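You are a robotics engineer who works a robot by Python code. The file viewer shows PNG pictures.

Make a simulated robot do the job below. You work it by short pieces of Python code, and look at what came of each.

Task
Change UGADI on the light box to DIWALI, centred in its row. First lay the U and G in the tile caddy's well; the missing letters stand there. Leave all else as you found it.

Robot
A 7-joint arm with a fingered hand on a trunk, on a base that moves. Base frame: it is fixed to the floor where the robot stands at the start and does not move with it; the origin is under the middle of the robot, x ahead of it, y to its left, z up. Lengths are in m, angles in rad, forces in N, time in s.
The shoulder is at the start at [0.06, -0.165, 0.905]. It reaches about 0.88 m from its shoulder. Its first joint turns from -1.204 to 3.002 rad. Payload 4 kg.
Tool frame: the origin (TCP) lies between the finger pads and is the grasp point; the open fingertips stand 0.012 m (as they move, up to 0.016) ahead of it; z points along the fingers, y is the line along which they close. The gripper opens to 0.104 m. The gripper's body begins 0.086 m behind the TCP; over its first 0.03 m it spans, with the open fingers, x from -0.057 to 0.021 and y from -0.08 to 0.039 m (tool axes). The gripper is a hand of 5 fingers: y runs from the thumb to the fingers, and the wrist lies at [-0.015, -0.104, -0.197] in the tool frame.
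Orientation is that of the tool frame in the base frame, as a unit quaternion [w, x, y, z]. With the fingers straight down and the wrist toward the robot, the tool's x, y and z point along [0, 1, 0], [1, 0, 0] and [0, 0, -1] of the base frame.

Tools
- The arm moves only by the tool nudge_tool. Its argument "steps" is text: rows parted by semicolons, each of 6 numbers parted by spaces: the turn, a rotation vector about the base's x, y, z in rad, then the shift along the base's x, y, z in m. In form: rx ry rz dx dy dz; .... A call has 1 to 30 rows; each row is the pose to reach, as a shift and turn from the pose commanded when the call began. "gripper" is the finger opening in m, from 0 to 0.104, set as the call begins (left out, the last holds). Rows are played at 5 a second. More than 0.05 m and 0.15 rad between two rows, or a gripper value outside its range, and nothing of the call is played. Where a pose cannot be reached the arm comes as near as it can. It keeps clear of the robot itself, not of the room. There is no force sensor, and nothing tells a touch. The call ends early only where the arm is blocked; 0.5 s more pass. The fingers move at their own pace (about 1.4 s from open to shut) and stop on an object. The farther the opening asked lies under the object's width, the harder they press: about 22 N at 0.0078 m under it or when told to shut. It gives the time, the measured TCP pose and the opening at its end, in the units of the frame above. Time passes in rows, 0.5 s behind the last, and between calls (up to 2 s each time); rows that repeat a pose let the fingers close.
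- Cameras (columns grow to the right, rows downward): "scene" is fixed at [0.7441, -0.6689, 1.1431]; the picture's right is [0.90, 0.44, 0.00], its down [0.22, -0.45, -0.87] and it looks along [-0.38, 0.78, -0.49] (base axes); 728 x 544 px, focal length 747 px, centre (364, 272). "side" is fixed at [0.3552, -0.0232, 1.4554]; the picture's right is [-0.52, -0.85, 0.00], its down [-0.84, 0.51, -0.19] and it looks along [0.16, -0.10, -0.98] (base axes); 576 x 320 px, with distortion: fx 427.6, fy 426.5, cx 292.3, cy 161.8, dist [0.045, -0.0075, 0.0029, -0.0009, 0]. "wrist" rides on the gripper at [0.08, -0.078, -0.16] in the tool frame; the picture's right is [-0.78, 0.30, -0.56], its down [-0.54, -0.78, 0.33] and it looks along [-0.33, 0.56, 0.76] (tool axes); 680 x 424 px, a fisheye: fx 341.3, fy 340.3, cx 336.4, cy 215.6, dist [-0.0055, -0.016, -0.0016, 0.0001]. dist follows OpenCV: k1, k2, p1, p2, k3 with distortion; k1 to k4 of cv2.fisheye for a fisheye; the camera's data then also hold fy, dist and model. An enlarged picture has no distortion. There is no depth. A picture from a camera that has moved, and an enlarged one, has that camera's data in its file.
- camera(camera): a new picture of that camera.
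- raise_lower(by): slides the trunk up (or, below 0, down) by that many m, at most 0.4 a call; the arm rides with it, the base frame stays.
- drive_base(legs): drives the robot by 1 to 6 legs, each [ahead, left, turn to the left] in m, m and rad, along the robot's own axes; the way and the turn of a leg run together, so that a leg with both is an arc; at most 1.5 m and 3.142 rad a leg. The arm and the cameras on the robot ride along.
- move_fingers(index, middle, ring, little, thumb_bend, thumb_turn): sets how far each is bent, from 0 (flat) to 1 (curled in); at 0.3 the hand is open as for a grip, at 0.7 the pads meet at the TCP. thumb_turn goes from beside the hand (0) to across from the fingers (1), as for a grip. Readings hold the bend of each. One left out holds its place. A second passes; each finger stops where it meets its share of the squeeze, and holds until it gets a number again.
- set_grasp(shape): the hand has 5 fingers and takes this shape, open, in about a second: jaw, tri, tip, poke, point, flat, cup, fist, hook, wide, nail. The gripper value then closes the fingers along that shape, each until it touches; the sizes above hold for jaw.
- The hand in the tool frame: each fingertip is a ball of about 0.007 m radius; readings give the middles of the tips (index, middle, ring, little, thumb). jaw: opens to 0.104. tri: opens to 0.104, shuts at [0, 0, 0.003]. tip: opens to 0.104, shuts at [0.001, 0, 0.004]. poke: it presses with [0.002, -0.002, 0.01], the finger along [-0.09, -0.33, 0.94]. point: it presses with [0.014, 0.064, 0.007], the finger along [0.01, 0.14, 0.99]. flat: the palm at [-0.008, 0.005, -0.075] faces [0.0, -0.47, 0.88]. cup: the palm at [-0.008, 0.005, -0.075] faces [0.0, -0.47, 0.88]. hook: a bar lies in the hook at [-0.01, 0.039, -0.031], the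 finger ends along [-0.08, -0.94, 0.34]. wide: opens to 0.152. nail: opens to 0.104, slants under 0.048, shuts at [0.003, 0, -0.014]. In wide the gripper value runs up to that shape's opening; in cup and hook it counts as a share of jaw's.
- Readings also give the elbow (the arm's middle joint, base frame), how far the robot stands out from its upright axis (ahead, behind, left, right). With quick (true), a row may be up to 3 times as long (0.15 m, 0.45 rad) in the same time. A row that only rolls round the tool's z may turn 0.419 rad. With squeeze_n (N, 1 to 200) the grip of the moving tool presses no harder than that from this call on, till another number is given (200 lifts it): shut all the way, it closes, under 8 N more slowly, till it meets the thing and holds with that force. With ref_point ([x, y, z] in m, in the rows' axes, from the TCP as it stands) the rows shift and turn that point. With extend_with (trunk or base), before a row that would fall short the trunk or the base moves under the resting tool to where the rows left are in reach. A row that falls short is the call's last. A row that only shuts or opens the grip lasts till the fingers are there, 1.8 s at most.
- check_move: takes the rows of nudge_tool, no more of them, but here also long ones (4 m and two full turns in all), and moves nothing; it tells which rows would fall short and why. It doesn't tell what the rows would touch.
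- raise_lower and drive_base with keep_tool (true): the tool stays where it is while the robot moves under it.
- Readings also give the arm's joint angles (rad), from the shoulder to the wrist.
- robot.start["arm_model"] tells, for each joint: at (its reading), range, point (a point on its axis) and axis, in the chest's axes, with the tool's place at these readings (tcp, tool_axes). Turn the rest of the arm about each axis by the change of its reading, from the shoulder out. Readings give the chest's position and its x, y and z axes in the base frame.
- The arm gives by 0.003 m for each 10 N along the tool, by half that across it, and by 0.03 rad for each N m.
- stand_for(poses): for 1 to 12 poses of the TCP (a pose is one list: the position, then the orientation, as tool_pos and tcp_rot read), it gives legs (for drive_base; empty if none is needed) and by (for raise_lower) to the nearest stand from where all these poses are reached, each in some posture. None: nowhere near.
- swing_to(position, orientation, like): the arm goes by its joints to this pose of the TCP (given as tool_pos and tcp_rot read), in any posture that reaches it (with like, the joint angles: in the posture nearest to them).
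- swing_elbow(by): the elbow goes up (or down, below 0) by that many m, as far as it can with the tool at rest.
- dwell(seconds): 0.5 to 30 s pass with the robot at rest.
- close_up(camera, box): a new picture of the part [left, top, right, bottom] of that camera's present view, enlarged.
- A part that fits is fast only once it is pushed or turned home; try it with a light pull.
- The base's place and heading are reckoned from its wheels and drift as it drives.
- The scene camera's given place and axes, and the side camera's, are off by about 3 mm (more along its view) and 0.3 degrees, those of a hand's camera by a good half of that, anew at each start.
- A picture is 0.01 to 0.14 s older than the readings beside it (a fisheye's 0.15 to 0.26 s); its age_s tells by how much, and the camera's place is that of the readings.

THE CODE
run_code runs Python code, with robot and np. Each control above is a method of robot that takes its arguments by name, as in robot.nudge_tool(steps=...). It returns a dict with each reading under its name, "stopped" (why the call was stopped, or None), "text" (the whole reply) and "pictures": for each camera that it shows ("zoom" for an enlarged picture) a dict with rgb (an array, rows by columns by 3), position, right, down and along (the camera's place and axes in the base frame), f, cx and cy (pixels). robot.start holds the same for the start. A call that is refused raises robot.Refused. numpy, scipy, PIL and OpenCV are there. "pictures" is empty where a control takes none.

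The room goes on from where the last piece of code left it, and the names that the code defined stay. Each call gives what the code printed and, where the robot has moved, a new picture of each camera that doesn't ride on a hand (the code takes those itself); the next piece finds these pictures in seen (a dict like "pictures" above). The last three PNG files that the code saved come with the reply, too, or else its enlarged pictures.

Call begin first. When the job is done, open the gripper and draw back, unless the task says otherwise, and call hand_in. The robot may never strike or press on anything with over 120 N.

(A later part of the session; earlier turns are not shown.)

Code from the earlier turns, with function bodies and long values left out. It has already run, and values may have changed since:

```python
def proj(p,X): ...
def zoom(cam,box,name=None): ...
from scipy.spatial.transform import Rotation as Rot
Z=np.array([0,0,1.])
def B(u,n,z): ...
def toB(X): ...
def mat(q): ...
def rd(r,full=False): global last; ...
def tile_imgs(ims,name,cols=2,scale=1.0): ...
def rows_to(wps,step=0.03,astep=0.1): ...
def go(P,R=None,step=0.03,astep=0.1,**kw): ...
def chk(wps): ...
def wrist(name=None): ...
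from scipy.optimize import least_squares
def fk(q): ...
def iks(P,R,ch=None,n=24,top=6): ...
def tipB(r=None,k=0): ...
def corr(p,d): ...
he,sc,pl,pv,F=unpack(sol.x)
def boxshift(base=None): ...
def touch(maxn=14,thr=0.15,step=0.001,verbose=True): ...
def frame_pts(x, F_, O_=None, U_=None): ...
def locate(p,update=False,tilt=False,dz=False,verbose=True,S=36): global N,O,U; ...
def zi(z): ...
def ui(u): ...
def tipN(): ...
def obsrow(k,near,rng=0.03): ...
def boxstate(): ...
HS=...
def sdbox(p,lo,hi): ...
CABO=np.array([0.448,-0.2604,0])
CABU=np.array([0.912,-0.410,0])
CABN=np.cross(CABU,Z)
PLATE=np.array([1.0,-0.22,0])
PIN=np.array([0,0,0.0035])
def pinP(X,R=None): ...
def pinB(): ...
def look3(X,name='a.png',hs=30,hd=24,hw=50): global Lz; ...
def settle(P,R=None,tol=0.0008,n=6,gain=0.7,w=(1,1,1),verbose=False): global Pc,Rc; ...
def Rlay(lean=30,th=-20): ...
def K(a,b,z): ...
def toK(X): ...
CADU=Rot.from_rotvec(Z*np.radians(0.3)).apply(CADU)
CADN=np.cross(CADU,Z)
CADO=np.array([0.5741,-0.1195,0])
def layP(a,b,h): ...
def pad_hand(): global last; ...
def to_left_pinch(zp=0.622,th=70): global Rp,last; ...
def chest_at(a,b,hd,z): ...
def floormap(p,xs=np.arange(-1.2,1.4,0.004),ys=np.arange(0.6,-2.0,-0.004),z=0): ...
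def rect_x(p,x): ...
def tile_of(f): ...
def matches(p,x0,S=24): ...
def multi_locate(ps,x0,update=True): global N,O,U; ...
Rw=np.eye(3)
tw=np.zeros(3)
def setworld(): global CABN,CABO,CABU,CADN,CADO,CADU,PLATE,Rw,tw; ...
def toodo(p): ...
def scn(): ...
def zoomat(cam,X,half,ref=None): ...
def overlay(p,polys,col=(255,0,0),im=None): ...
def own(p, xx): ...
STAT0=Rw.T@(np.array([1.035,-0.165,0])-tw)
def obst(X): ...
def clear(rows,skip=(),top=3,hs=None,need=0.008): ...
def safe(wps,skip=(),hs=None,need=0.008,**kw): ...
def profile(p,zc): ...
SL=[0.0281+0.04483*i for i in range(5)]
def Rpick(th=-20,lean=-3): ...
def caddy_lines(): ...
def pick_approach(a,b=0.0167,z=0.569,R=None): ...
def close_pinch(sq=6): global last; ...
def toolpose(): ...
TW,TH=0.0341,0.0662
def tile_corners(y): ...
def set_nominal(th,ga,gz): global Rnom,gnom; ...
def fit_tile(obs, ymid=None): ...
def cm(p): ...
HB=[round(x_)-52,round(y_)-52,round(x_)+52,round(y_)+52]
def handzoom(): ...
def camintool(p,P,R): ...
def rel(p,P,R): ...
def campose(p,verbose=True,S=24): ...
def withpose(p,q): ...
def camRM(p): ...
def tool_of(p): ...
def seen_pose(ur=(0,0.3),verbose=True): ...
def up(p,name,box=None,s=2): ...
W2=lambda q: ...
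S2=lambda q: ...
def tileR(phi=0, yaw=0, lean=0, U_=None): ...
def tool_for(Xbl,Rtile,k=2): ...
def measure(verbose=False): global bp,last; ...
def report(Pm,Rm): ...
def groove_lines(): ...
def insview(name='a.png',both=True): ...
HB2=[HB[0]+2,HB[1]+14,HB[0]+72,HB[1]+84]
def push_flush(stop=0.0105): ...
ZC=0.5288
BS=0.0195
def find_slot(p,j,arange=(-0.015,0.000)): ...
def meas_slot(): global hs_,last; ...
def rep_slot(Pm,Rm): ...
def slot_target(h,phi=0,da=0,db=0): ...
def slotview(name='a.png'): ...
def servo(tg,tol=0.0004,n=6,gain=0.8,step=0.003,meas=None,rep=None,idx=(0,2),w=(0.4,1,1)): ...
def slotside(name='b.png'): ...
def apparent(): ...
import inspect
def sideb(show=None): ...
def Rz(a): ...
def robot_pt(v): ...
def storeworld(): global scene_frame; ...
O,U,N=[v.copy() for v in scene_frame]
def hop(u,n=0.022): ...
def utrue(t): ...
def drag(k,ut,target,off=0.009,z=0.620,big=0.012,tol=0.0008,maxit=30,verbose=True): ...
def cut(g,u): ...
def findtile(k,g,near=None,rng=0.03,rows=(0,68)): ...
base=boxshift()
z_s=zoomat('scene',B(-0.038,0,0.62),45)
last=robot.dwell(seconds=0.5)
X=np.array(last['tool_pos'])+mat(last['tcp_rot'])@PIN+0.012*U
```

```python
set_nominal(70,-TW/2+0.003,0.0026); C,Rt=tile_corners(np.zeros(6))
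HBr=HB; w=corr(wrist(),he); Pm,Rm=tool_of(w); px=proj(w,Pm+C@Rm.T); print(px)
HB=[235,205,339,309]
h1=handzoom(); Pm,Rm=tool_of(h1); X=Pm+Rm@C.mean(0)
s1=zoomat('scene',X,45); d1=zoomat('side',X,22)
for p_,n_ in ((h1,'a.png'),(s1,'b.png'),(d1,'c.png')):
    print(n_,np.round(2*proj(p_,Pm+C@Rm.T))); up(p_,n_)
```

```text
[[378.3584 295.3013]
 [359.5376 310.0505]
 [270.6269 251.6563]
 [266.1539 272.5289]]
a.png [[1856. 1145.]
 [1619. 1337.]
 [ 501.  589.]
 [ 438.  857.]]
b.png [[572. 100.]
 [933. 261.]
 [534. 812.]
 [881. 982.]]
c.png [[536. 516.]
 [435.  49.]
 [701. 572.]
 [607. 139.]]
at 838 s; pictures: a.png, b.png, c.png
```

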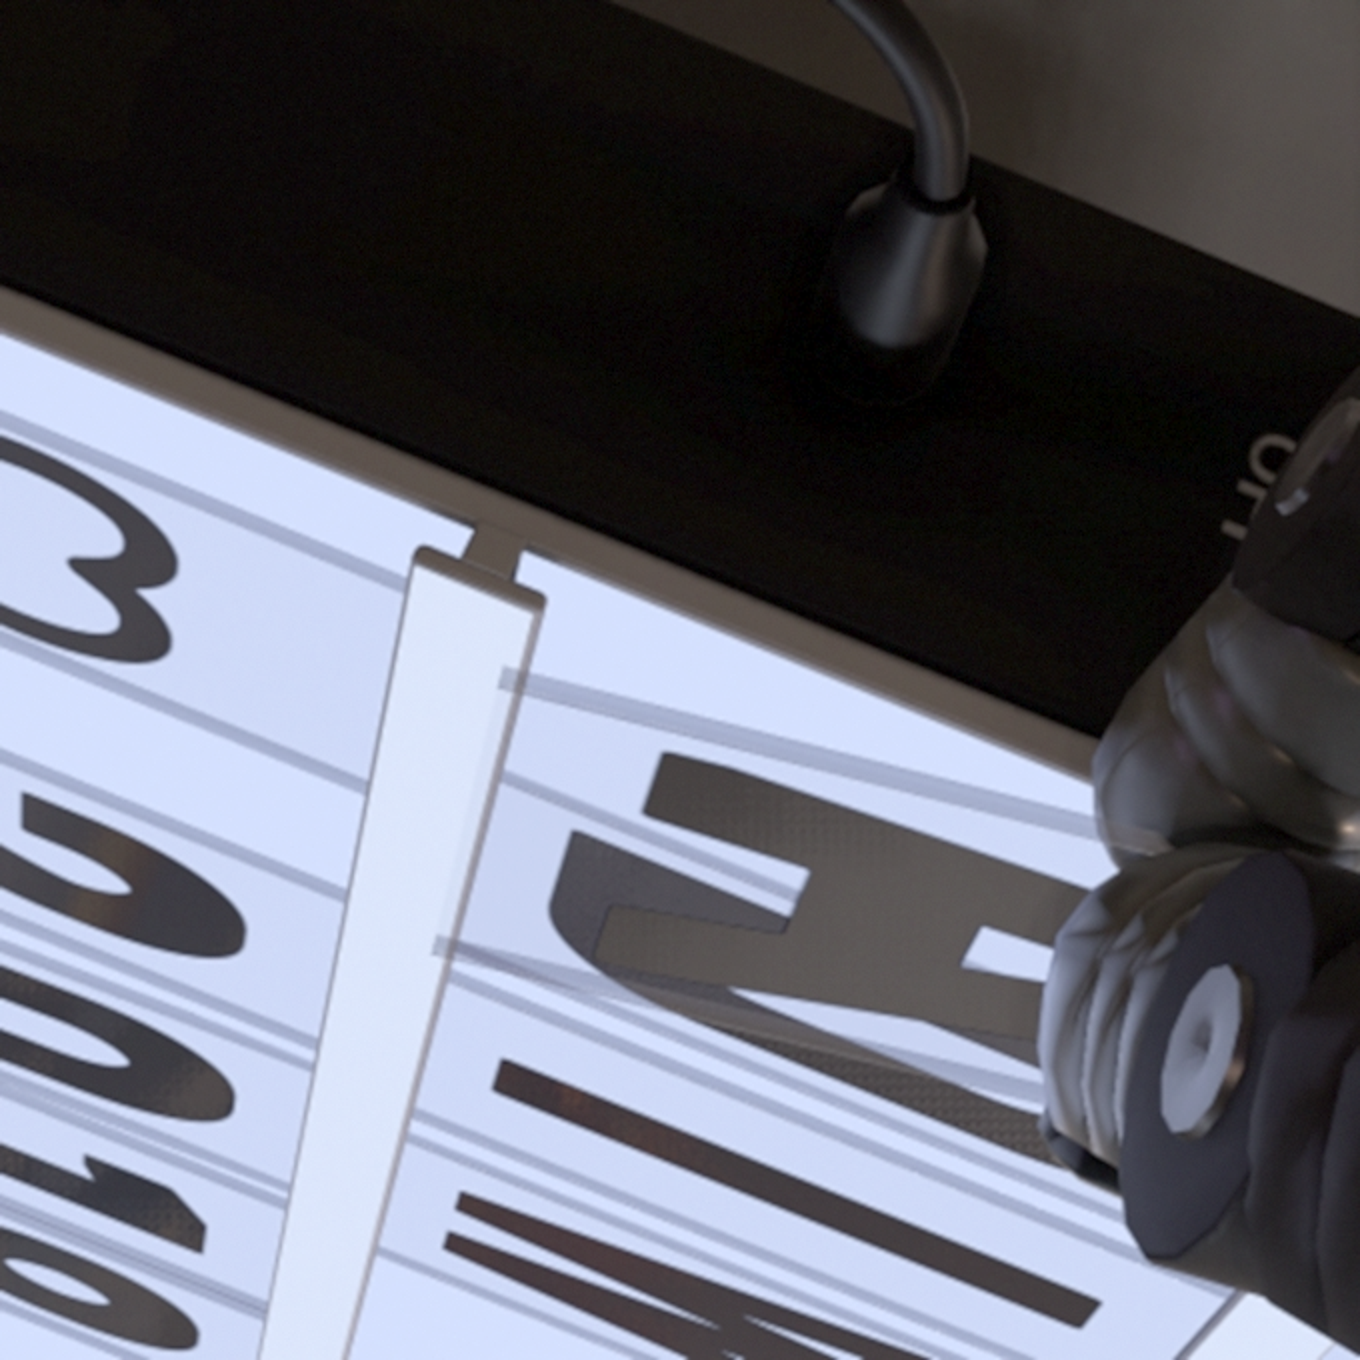

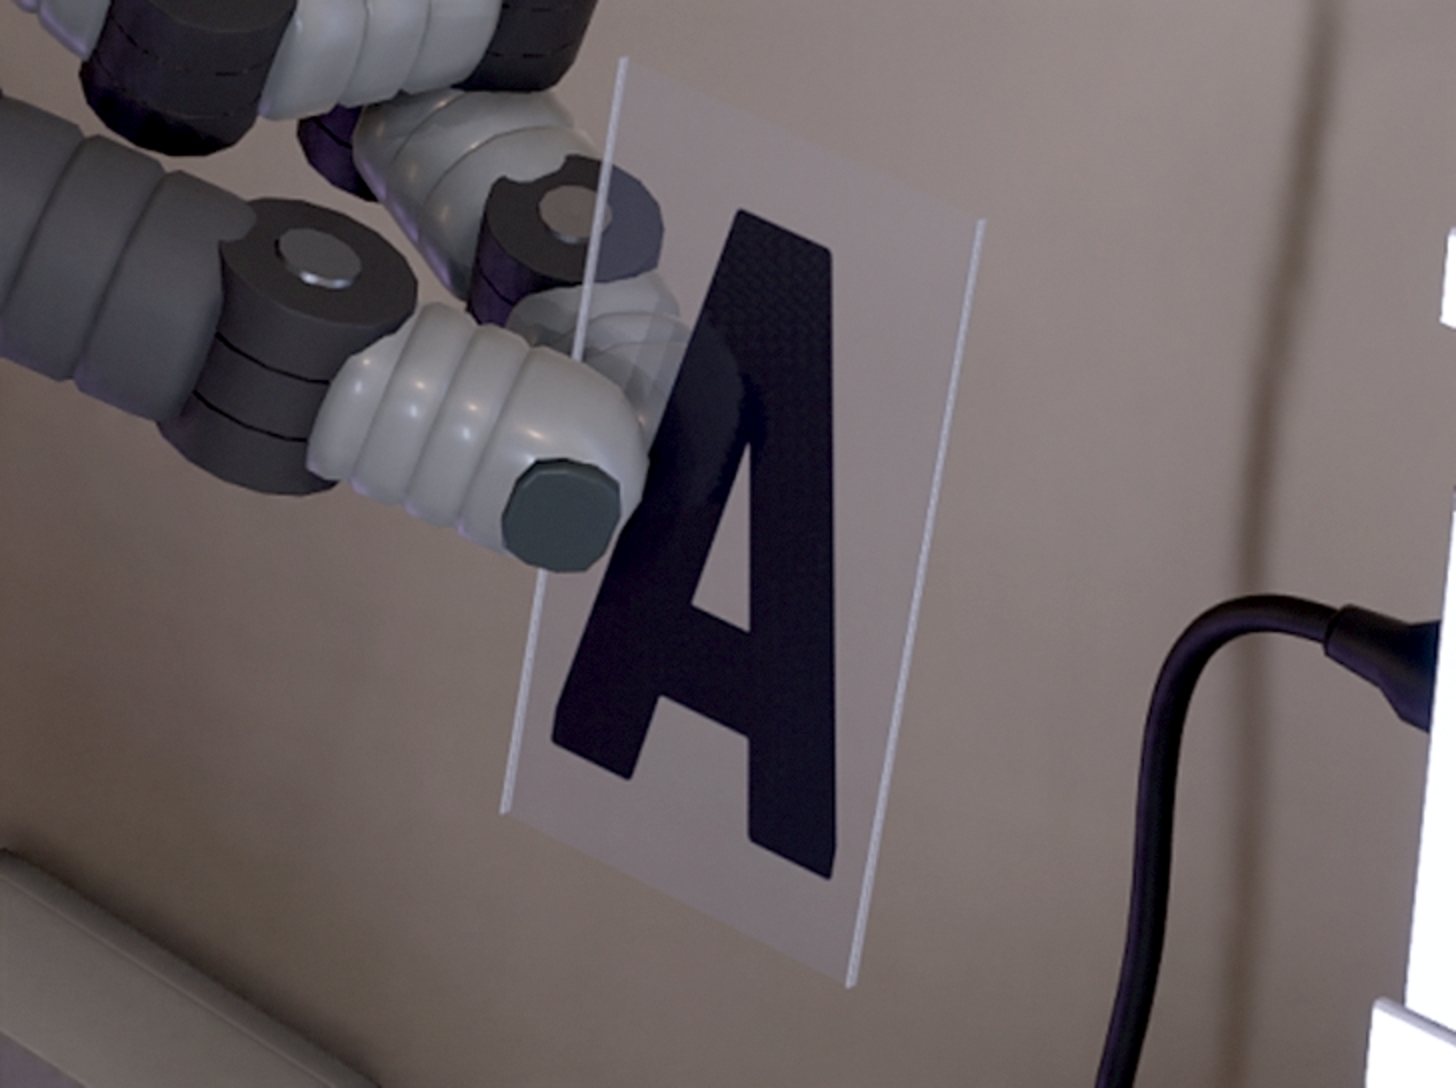

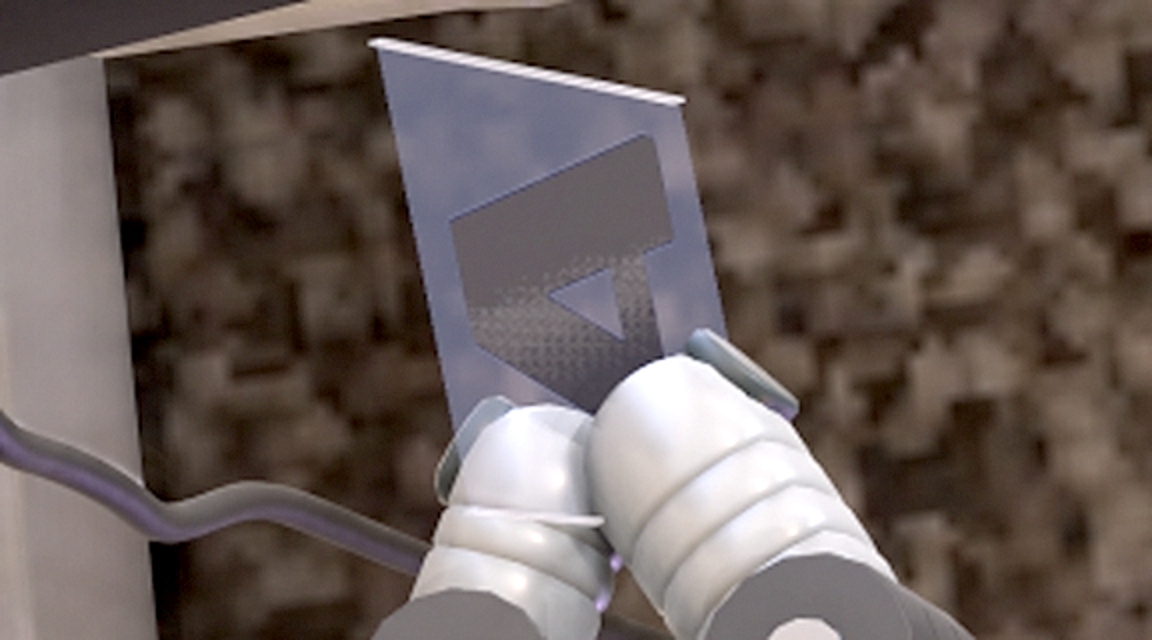

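```python
H2=lambda q:(q[0]/2,q[1]/2)
tp_=tool_of(h1)
C,Rt=fit_tile([(h1,tp_,{2:H2((502,677)),3:H2((435,944))},1.5),(s1,tp_,{0:H2((623,60)),1:H2((981,222)),2:H2((505,810)),3:H2((850,985))},1.5),(d1,tp_,{1:H2((374,42)),3:H2((680,102))},1.5)])
TS=[('tile',c,0.001) for c in C]
slot_j=0
tg=slot_target(0.04); tg0=slot_target(-0.011)
wps=[(Pc+0.04*N+0.05*Z,Rc),(tg[0]+0.07*Z-0.03*CADU,tg[1]),tg]
clear(rows_to(wps),hs=HS+TS,top=5,need=-1); clear([tg0],hs=HS,top=6,need=-1); chk(wps+[tg0]); iks(*tg0,top=3); print(last['joint angles'])
```

```text
res [ 0.2  0.2 -0.5  0.3 -0.   0.   0.   0.3 -0.7 -0.  -0.5  0.   0.7 -0.2
  0.5 -0.3  0.3  0.1  0.5 -0.  -1.2  0.6  0.6 -2.6 -0.1 -0.3 -0.3  0.4
 -0. ]
rot about tile (right, back, up) deg [-8.55  0.17 -0.85] shift [0.32 1.46 1.35] offs [-0.   0.   0.  -0.2  0.2  0.1  0.4 -1.8 -0.1]
clearance: [(('tiles', 'tile'), -0.003, 12), (('tiles', 'ttip'), 0.014, 12), (('tiles', 'itip'), 0.015, 12), (('tiles', 'iDIP'), 0.025, 12), (('tiles', 'tIP'), 0.031, 12)] of 13
clearance: [(('tiles', 'itip'), -0.002, 0), (('tiles', 'ttip'), 0.004, 0), (('tiles', 'rPIP'), 0.006, 0), (('tiles', 'mPIP'), 0.008, 0), (('tiles', 'iDIP'), 0.012, 0), (('caddy', 'ttip'), 0.014, 0)] of 1
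every row is in reach
fingertips at the last pose, as now bent (base frame): [[0.579, -0.13, 0.552], [0.523, -0.124, 0.581], [0.519, -0.128, 0.598], [0.518, -0.13, 0.611], [0.575, -0.141, 0.552]]
  margin 0.61 [-0.04  0.35 -0.23  1.9   0.45 -0.37 -1.35] elbow [ 0.06 -0.27  0.58]
  margin 0.61 [ 0.98  0.94 -1.76  1.9  -0.83 -0.79  0.83] elbow [ 0.23 -0.43  0.77]
  margin 0.61 [ 1.04  0.94 -1.83  1.9  -0.83 -0.81  0.86] elbow [ 0.24 -0.43  0.78]
[1.281, 0.319, -1.976, 2.159, -0.253, -1.489, 0.433]
at 838 s; pictures: scene, side
```

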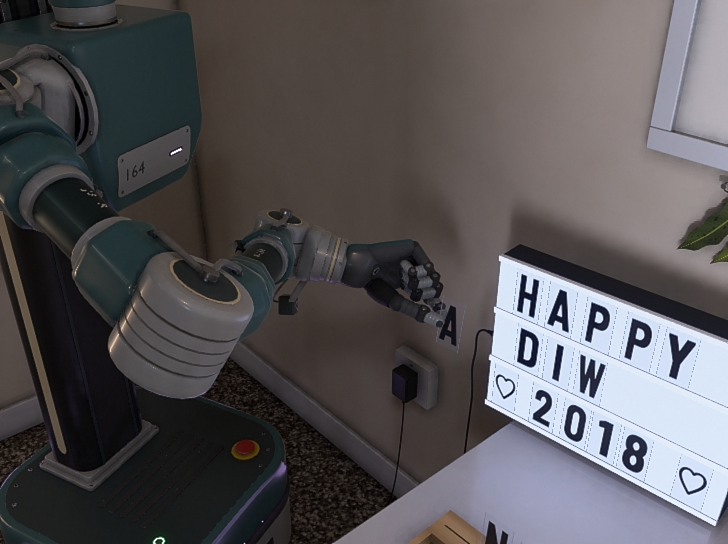

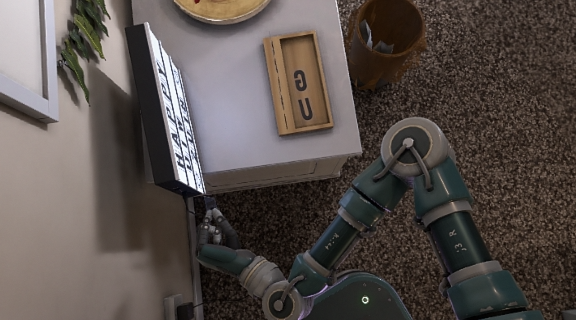

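```python
TA0=0.054
def obst(X):
    c=np.array([(X-CABO)@CABU,(X-CABO)@CABN,X[2]]); k=np.array([(X-CADO)@CADU,(X-CADO)@CADN,X[2]]); rp=np.linalg.norm((X-PLATE)[:2]); rs=np.linalg.norm((X-Rw@STAT0-tw)[:2])
    return dict(box=sdbox(toB(X),(0,-0.045,0.51),(0.298,0.003,0.731)),cab=sdbox(c,(0,-0.49,0),(0.8,0,0.511)),wall=c[1]+0.49-(0.03 if X[2]>0.7 else 0),
      caddy=sdbox(k,(0,0,0.5),(0.235,0.125,0.529)),tiles=sdbox(k,(TA0,0.015,0.5),(0.226,0.024,0.583)),plate=max(rp-0.16,X[2]-0.56),statue=max(rs-0.055,X[2]-0.645))
clear([tg0],hs=HS,top=6,need=-1)
tg=slot_target(0.03,da=-0.006)
wps=[(Pc+0.04*N+0.05*Z,Rc),(tg[0]+0.07*Z-0.03*CADU,tg[1]),tg]
safe(wps,hs=HS+TS,need=0.007,step=0.02,astep=0.06); last=robot.dwell(seconds=0.5); rd(last,True)
h=handzoom(); Pm,Rm=tool_of(h); s=SL[0]
rect=[K(s-0.0181,BS-0.001,ZC),K(s+0.0181,BS-0.001,ZC),K(s+0.0181,BS+0.001,ZC),K(s-0.0181,BS+0.001,ZC),K(s-0.0181,BS-0.001,ZC)]
hw=zoomat('wrist',K(s,BS,ZC+0.02),75); out=[]
for p_ in (hw,zoomat('side',K(s,BS,ZC+0.01),20),zoomat('scene',K(s,BS,ZC+0.02),45)):
    im=overlay(p_,[rect]); out.append(overlay(p_,[[Pm+Rm@C[k] for k in (1,0,2,3,1)]],(0,255,0),im))
tile_imgs(out,'a.png',3,0.9); print(proj(corr(wrist(),he),np.array(rect)))
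```

```text
clearance: [(('caddy', 'ttip'), 0.014, 0), (('caddy', 'itip'), 0.017, 0), (('caddy', 'tIP'), 0.017, 0), (('caddy', 'iDIP'), 0.021, 0), (('cab', 'ttip'), 0.032, 0), (('tiles', 'itip'), 0.032, 0)] of 1
clearance: [(('tiles', 'tile'), 0.014, 12), (('caddy', 'tile'), 0.029, 12), (('tiles', 'itip'), 0.04, 12)] of 13
t=842.3 B=[0.0894 0.2096 0.5961] err(mm u,n,z)=[ 1.2 -2.9  2. ] aerr=0.005 gap=0.0
t=842.8 pos=[0.5699, -0.1322, 0.5963] B=[0.089  0.2098 0.5958] gap=0.0 stopped=None
 bend=[0.7, 1.0, 1.0, 1.0, 0.7, 1.0] tips=[[0.0013, 0.0068, 0.0037], [-0.009, -0.0022, -0.0583], [-0.0251, -0.0048, -0.0664], [-0.0375, -0.0054, -0.0697], [0.0, -0.0045, 0.0031]]
 q=[1.274, 0.939, -2.021, 2.023, -0.702, -0.902, 0.841] elbow=[0.2563, -0.431, 0.8273] base=[0.0006, 0.0062, -0.016] chest=[0.0015, -0.0013, 0.8994]
[[219.3723 248.0399]
 [221.7242 270.8724]
 [220.8409 273.5678]
 [218.2834 251.1092]
 [219.3723 248.0399]]
at 843 s; pictures: scene, side, a.png
```

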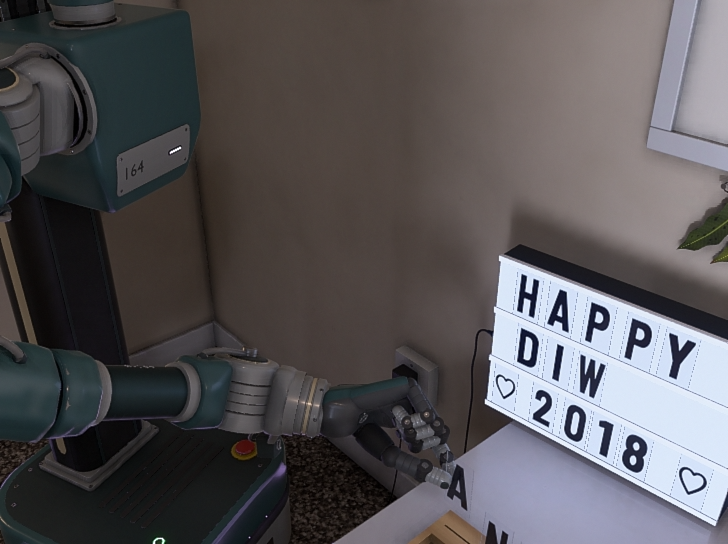

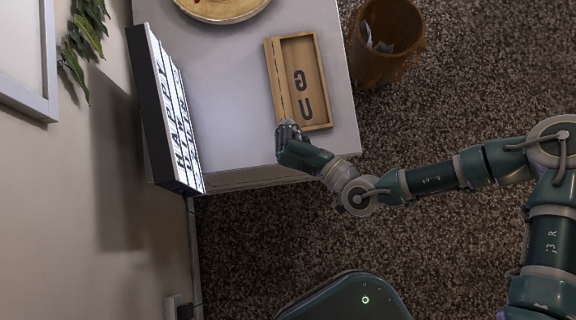

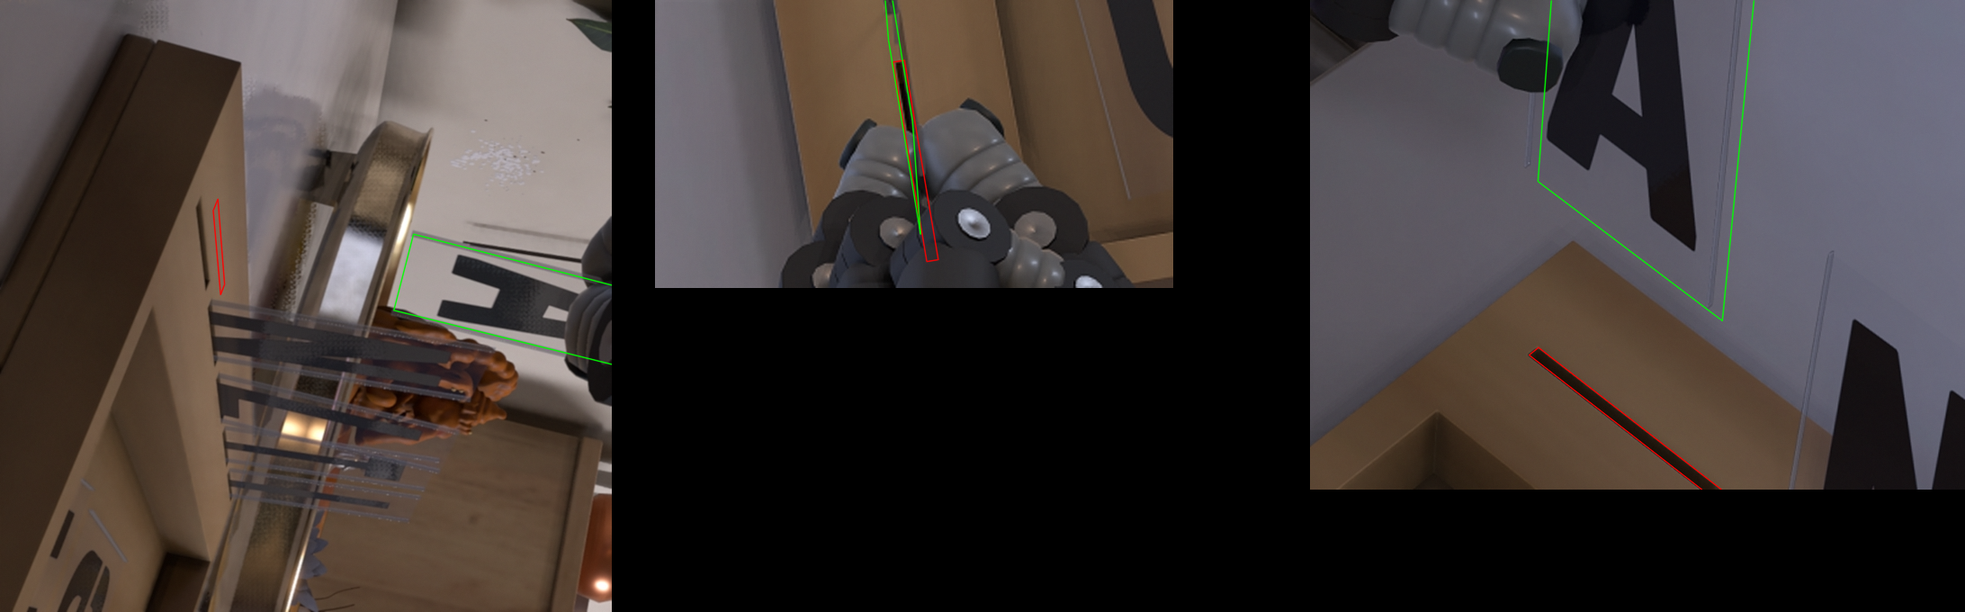

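```python
tg=slot_target(0.012,da=-0.001); go(*tg,step=0.005,quiet=True); print(settle(*tg,tol=0.0008))
tg=slot_target(0.003,da=0); go(Pc-0.009*Z+0.001*CADU,step=0.003,quiet=True); 
def view0(name='a.png',ov=True):
    global last,V0
    last=robot.dwell(seconds=0.5); s=SL[0]
    hw=corr(zoom('wrist',[235,222,305,292]),he); Pm,Rm=tool_of(hw); V0=[hw,zoomat('scene',K(s,BS,ZC+0.008),28),zoomat('side',K(s+0.012,BS,ZC+0.005),12)]; out=[]
    rep_slot(Pm,Rm)
    for p_,n_ in zip(V0,('a.png','b.png','c.png')): up(p_,n_)
    for p_ in V0: print(np.round(2*proj(p_,np.array([Pm+Rm@C[2],Pm+Rm@C[3],K(s-0.0181,BS,ZC),K(s+0.0181,BS,ZC)]))).tolist())
view0()
```

```text
[ 0.4 -0.1 -0.4]
  BL [-15.   -0.2   2.5] BR [19.1 -0.2  2.6] TL [-15.1  -0.1  68.7]
[[714.0, 688.0], [630.0, 1009.0], [653.0, 640.0], [571.0, 991.0]]
[[439.0, 592.0], [1096.0, 1098.0], [376.0, 594.0], [1068.0, 1132.0]]
[[637.0, 695.0], [558.0, 235.0], [647.0, 746.0], [564.0, 258.0]]
at 848 s; pictures: scene, side, a.png, b.png, c.png
```

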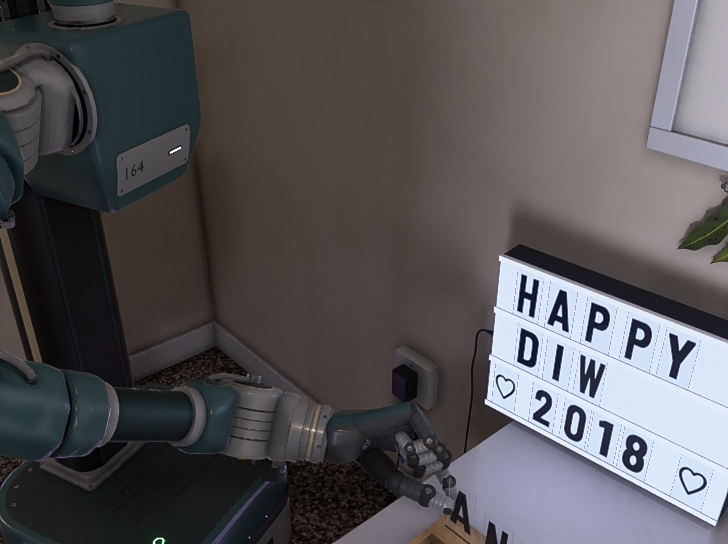

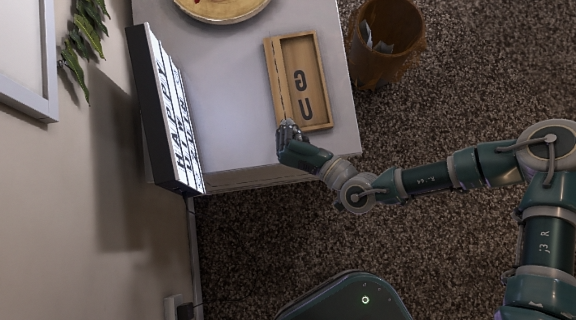

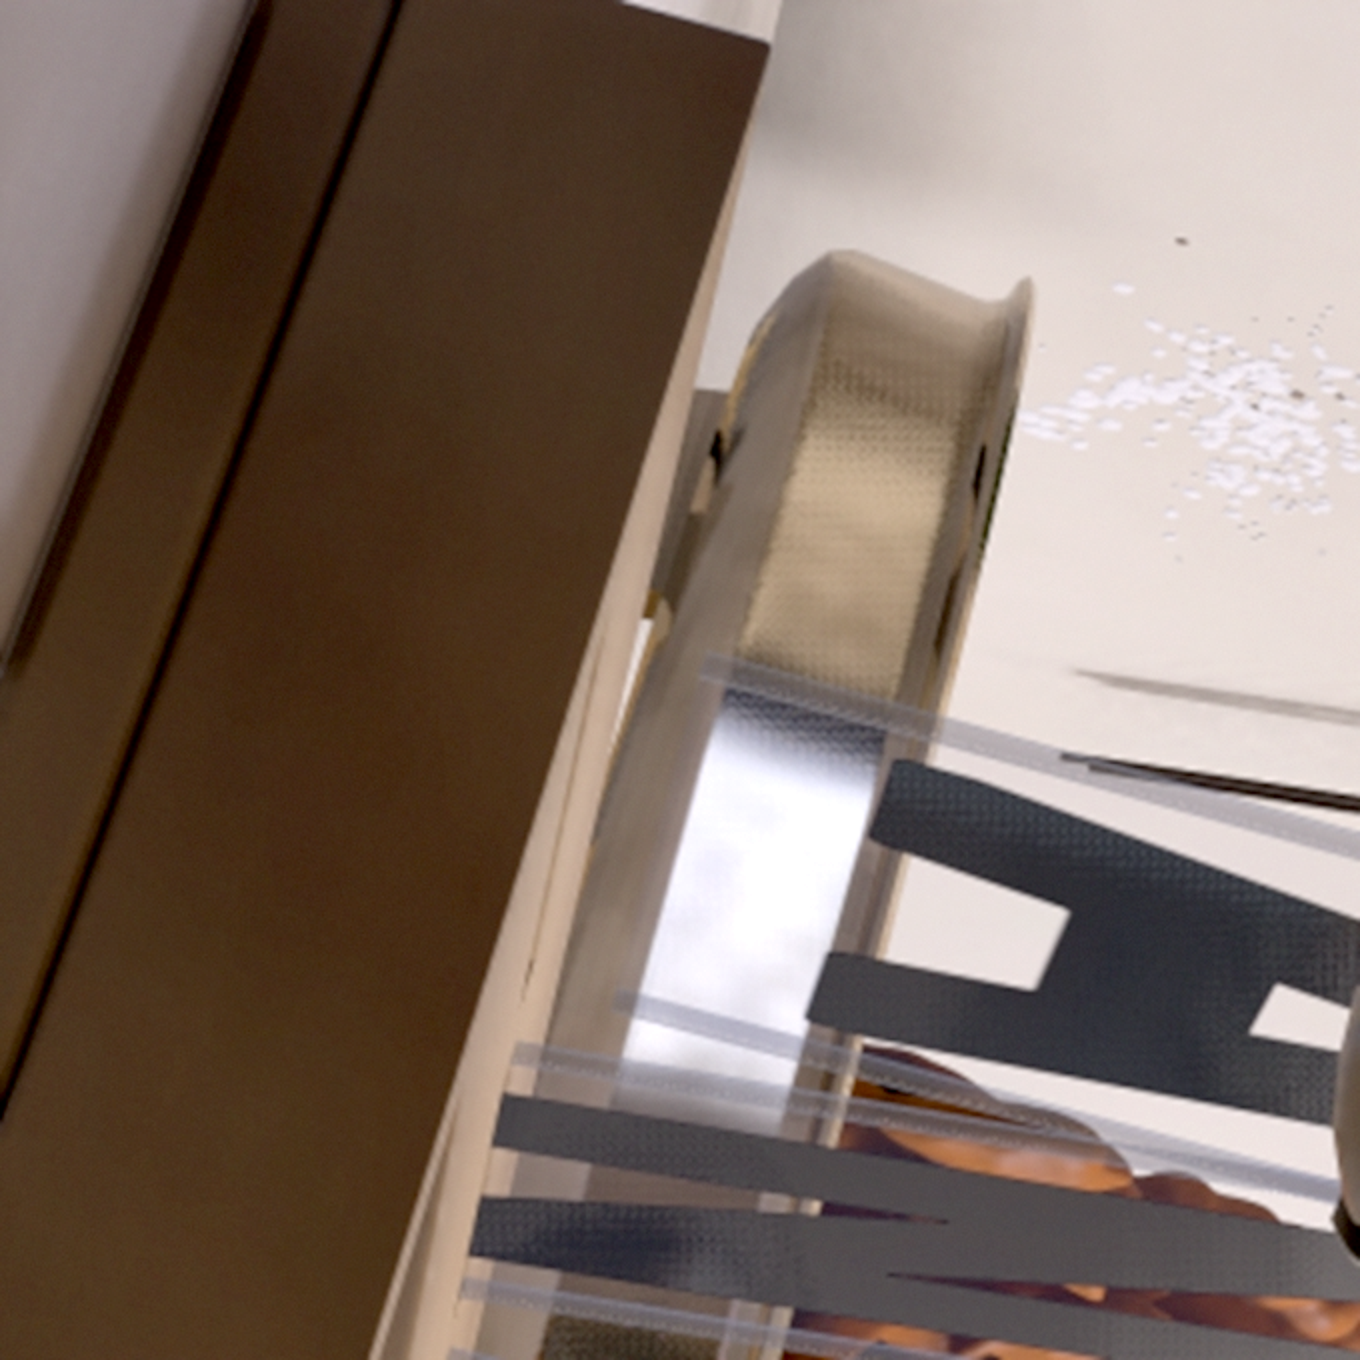

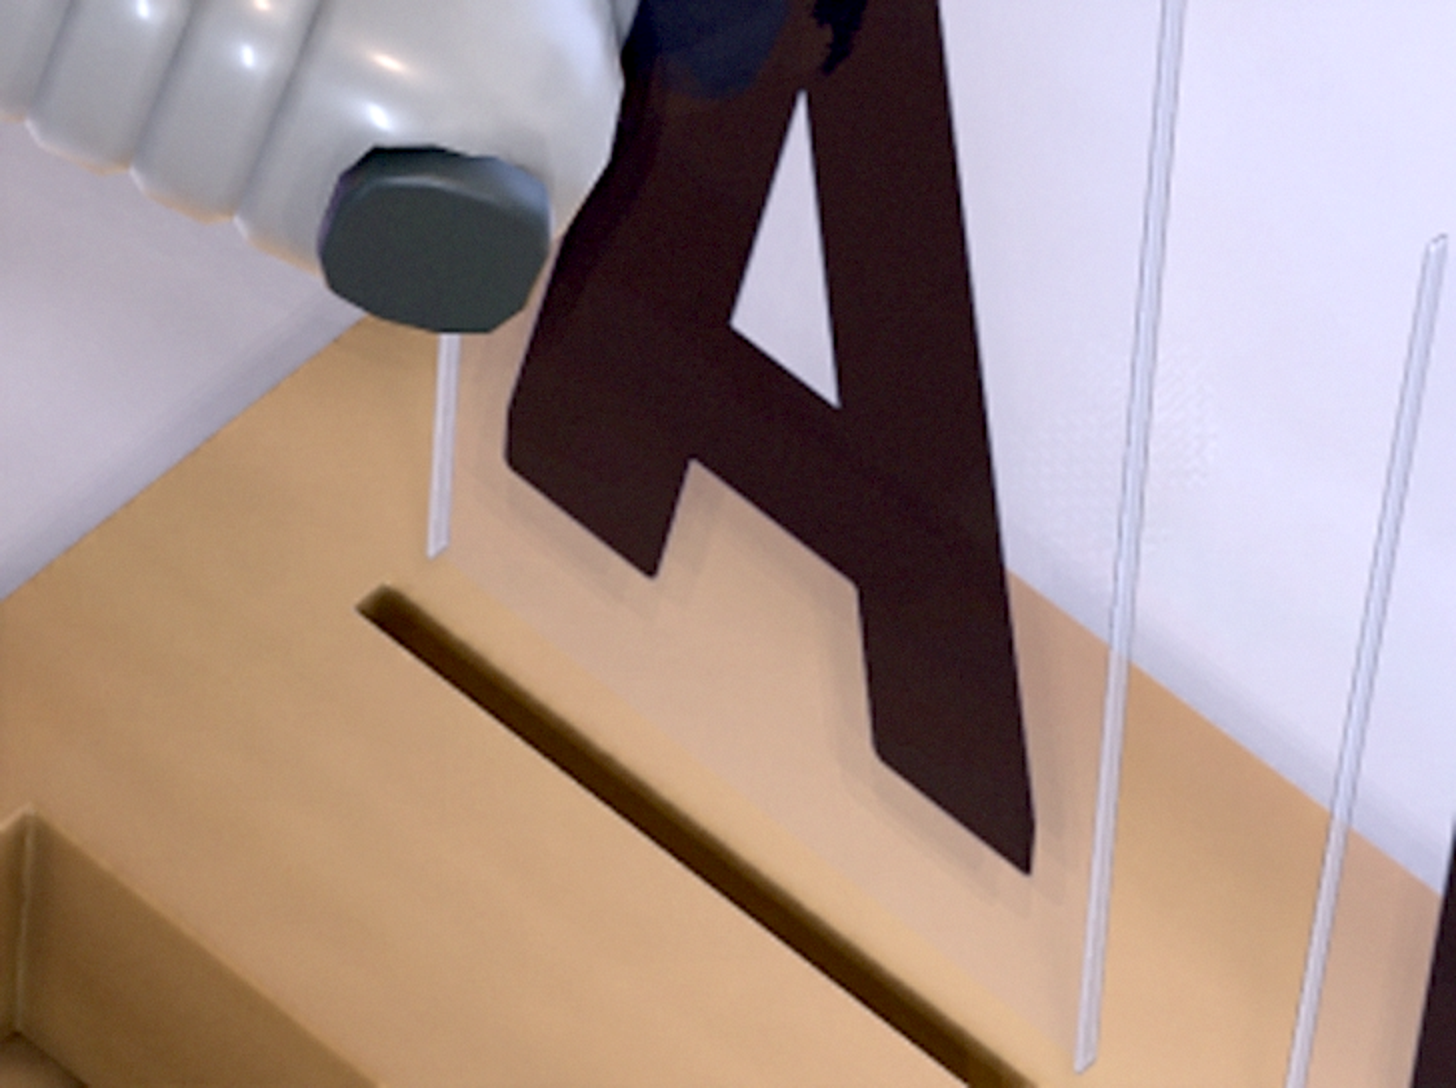

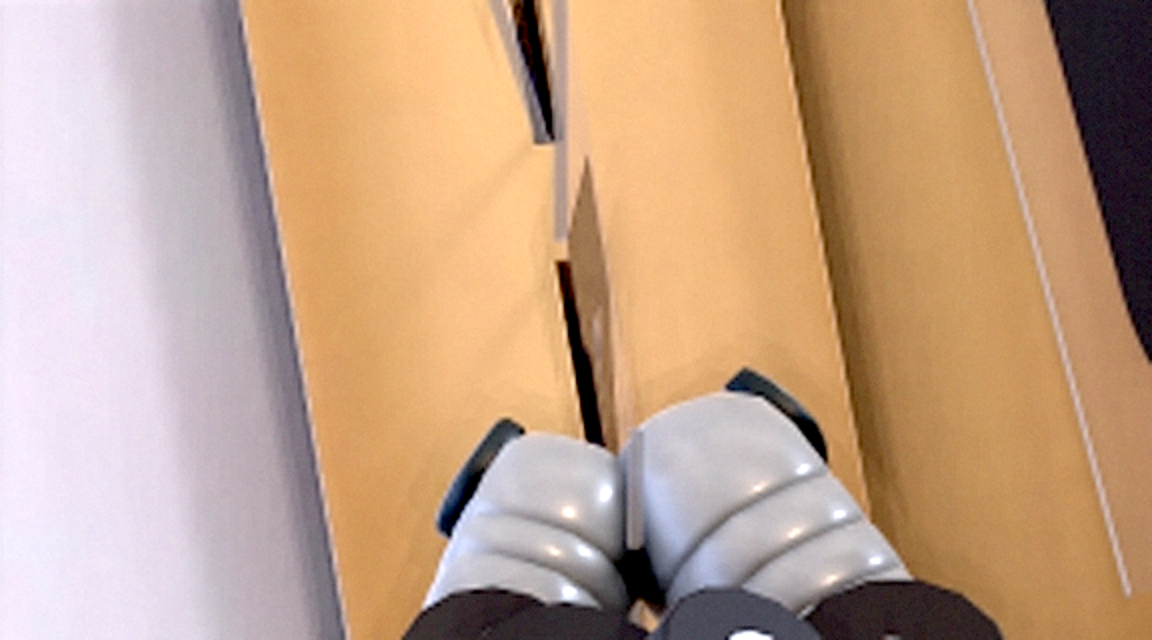

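```python
def relfit(obs):
    # obs: (picture, {'BL','BR','SL','SR','TL','TR': pixel in the 2x image}); tile pose relative to the slot
    s=SL[slot_j]; loc={'BL':(-TW/2,0),'BR':(TW/2,0),'TL':(-TW/2,TH),'TR':(TW/2,TH)}; M=tileR(0,U_=CADU)
    def pt(y,k): return K(s+y[0],BS+y[1],ZC+y[2])+M@Rot.from_rotvec(y[3:6]).apply([loc[k][0],0,loc[k][1]])
    def f(y):
        out=[y[3:6]/[0.04,0.03,0.03]]
        for j,(p,d) in enumerate(obs):
            off=y[6+3*j:9+3*j]; out.append(off/(0.0004 if p['position'][2]>1.1 else 0.003))
            for k,q in d.items():
                X=K(s+(0.0181 if k=='SR' else -0.0181),BS,ZC) if k[0]=='S' else pt(y,k)
                out.append((2*proj(p,X+off)[0]-q)/3)
        return np.concatenate(out)
    r=least_squares(f,np.zeros(6+3*len(obs)),x_scale=1e-3); y=r.x; o=np.array([s,BS,ZC])
    print('rms',round(float(np.sqrt(np.mean(r.fun**2))),2),'mid',np.round(y[:3]*1e3,2),'rot(right,back,up)',np.round(np.degrees(y[3:6]),2),{k:np.round((toK(pt(y,k))-o)*1e3,1).tolist() for k in ('BL','BR')}); return y
y=relfit([(V0[0],{'BL':(706,666),'BR':(620,998),'SL':(604,637),'SR':(524,1000)}),(V0[1],{'BL':(437,553),'BR':(1085,1068),'SL':(372,597)}),(V0[2],{'BR':(561,240),'SR':(568,261)})])
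```

```text
rms 0.65 mid [ 1.27 -0.87  3.67] rot(right,back,up) [-0.    0.13 -0.49] {'BL': [-15.8, -1.0, 3.7], 'BR': [18.3, -0.7, 3.6]}
at 848 s; pictures: none, as the robot has not moved
```

```python
go(Pc-0.0013*CADU+0.0007*CADN-0.0024*Z,step=0.001,quiet=True); view0()
```

```text
BL [-17.3   1.3  -1.4] BR [16.8  1.3 -1.3] TL [-17.4   1.4  64.8]
[[714.0, 688.0], [630.0, 1009.0], [761.0, 658.0], [666.0, 1000.0]]
[[367.0, 646.0], [1018.0, 1153.0], [376.0, 594.0], [1068.0, 1132.0]]
[[663.0, 738.0], [585.0, 279.0], [647.0, 746.0], [564.0, 258.0]]
at 850 s; pictures: scene, side, a.png, b.png, c.png
```

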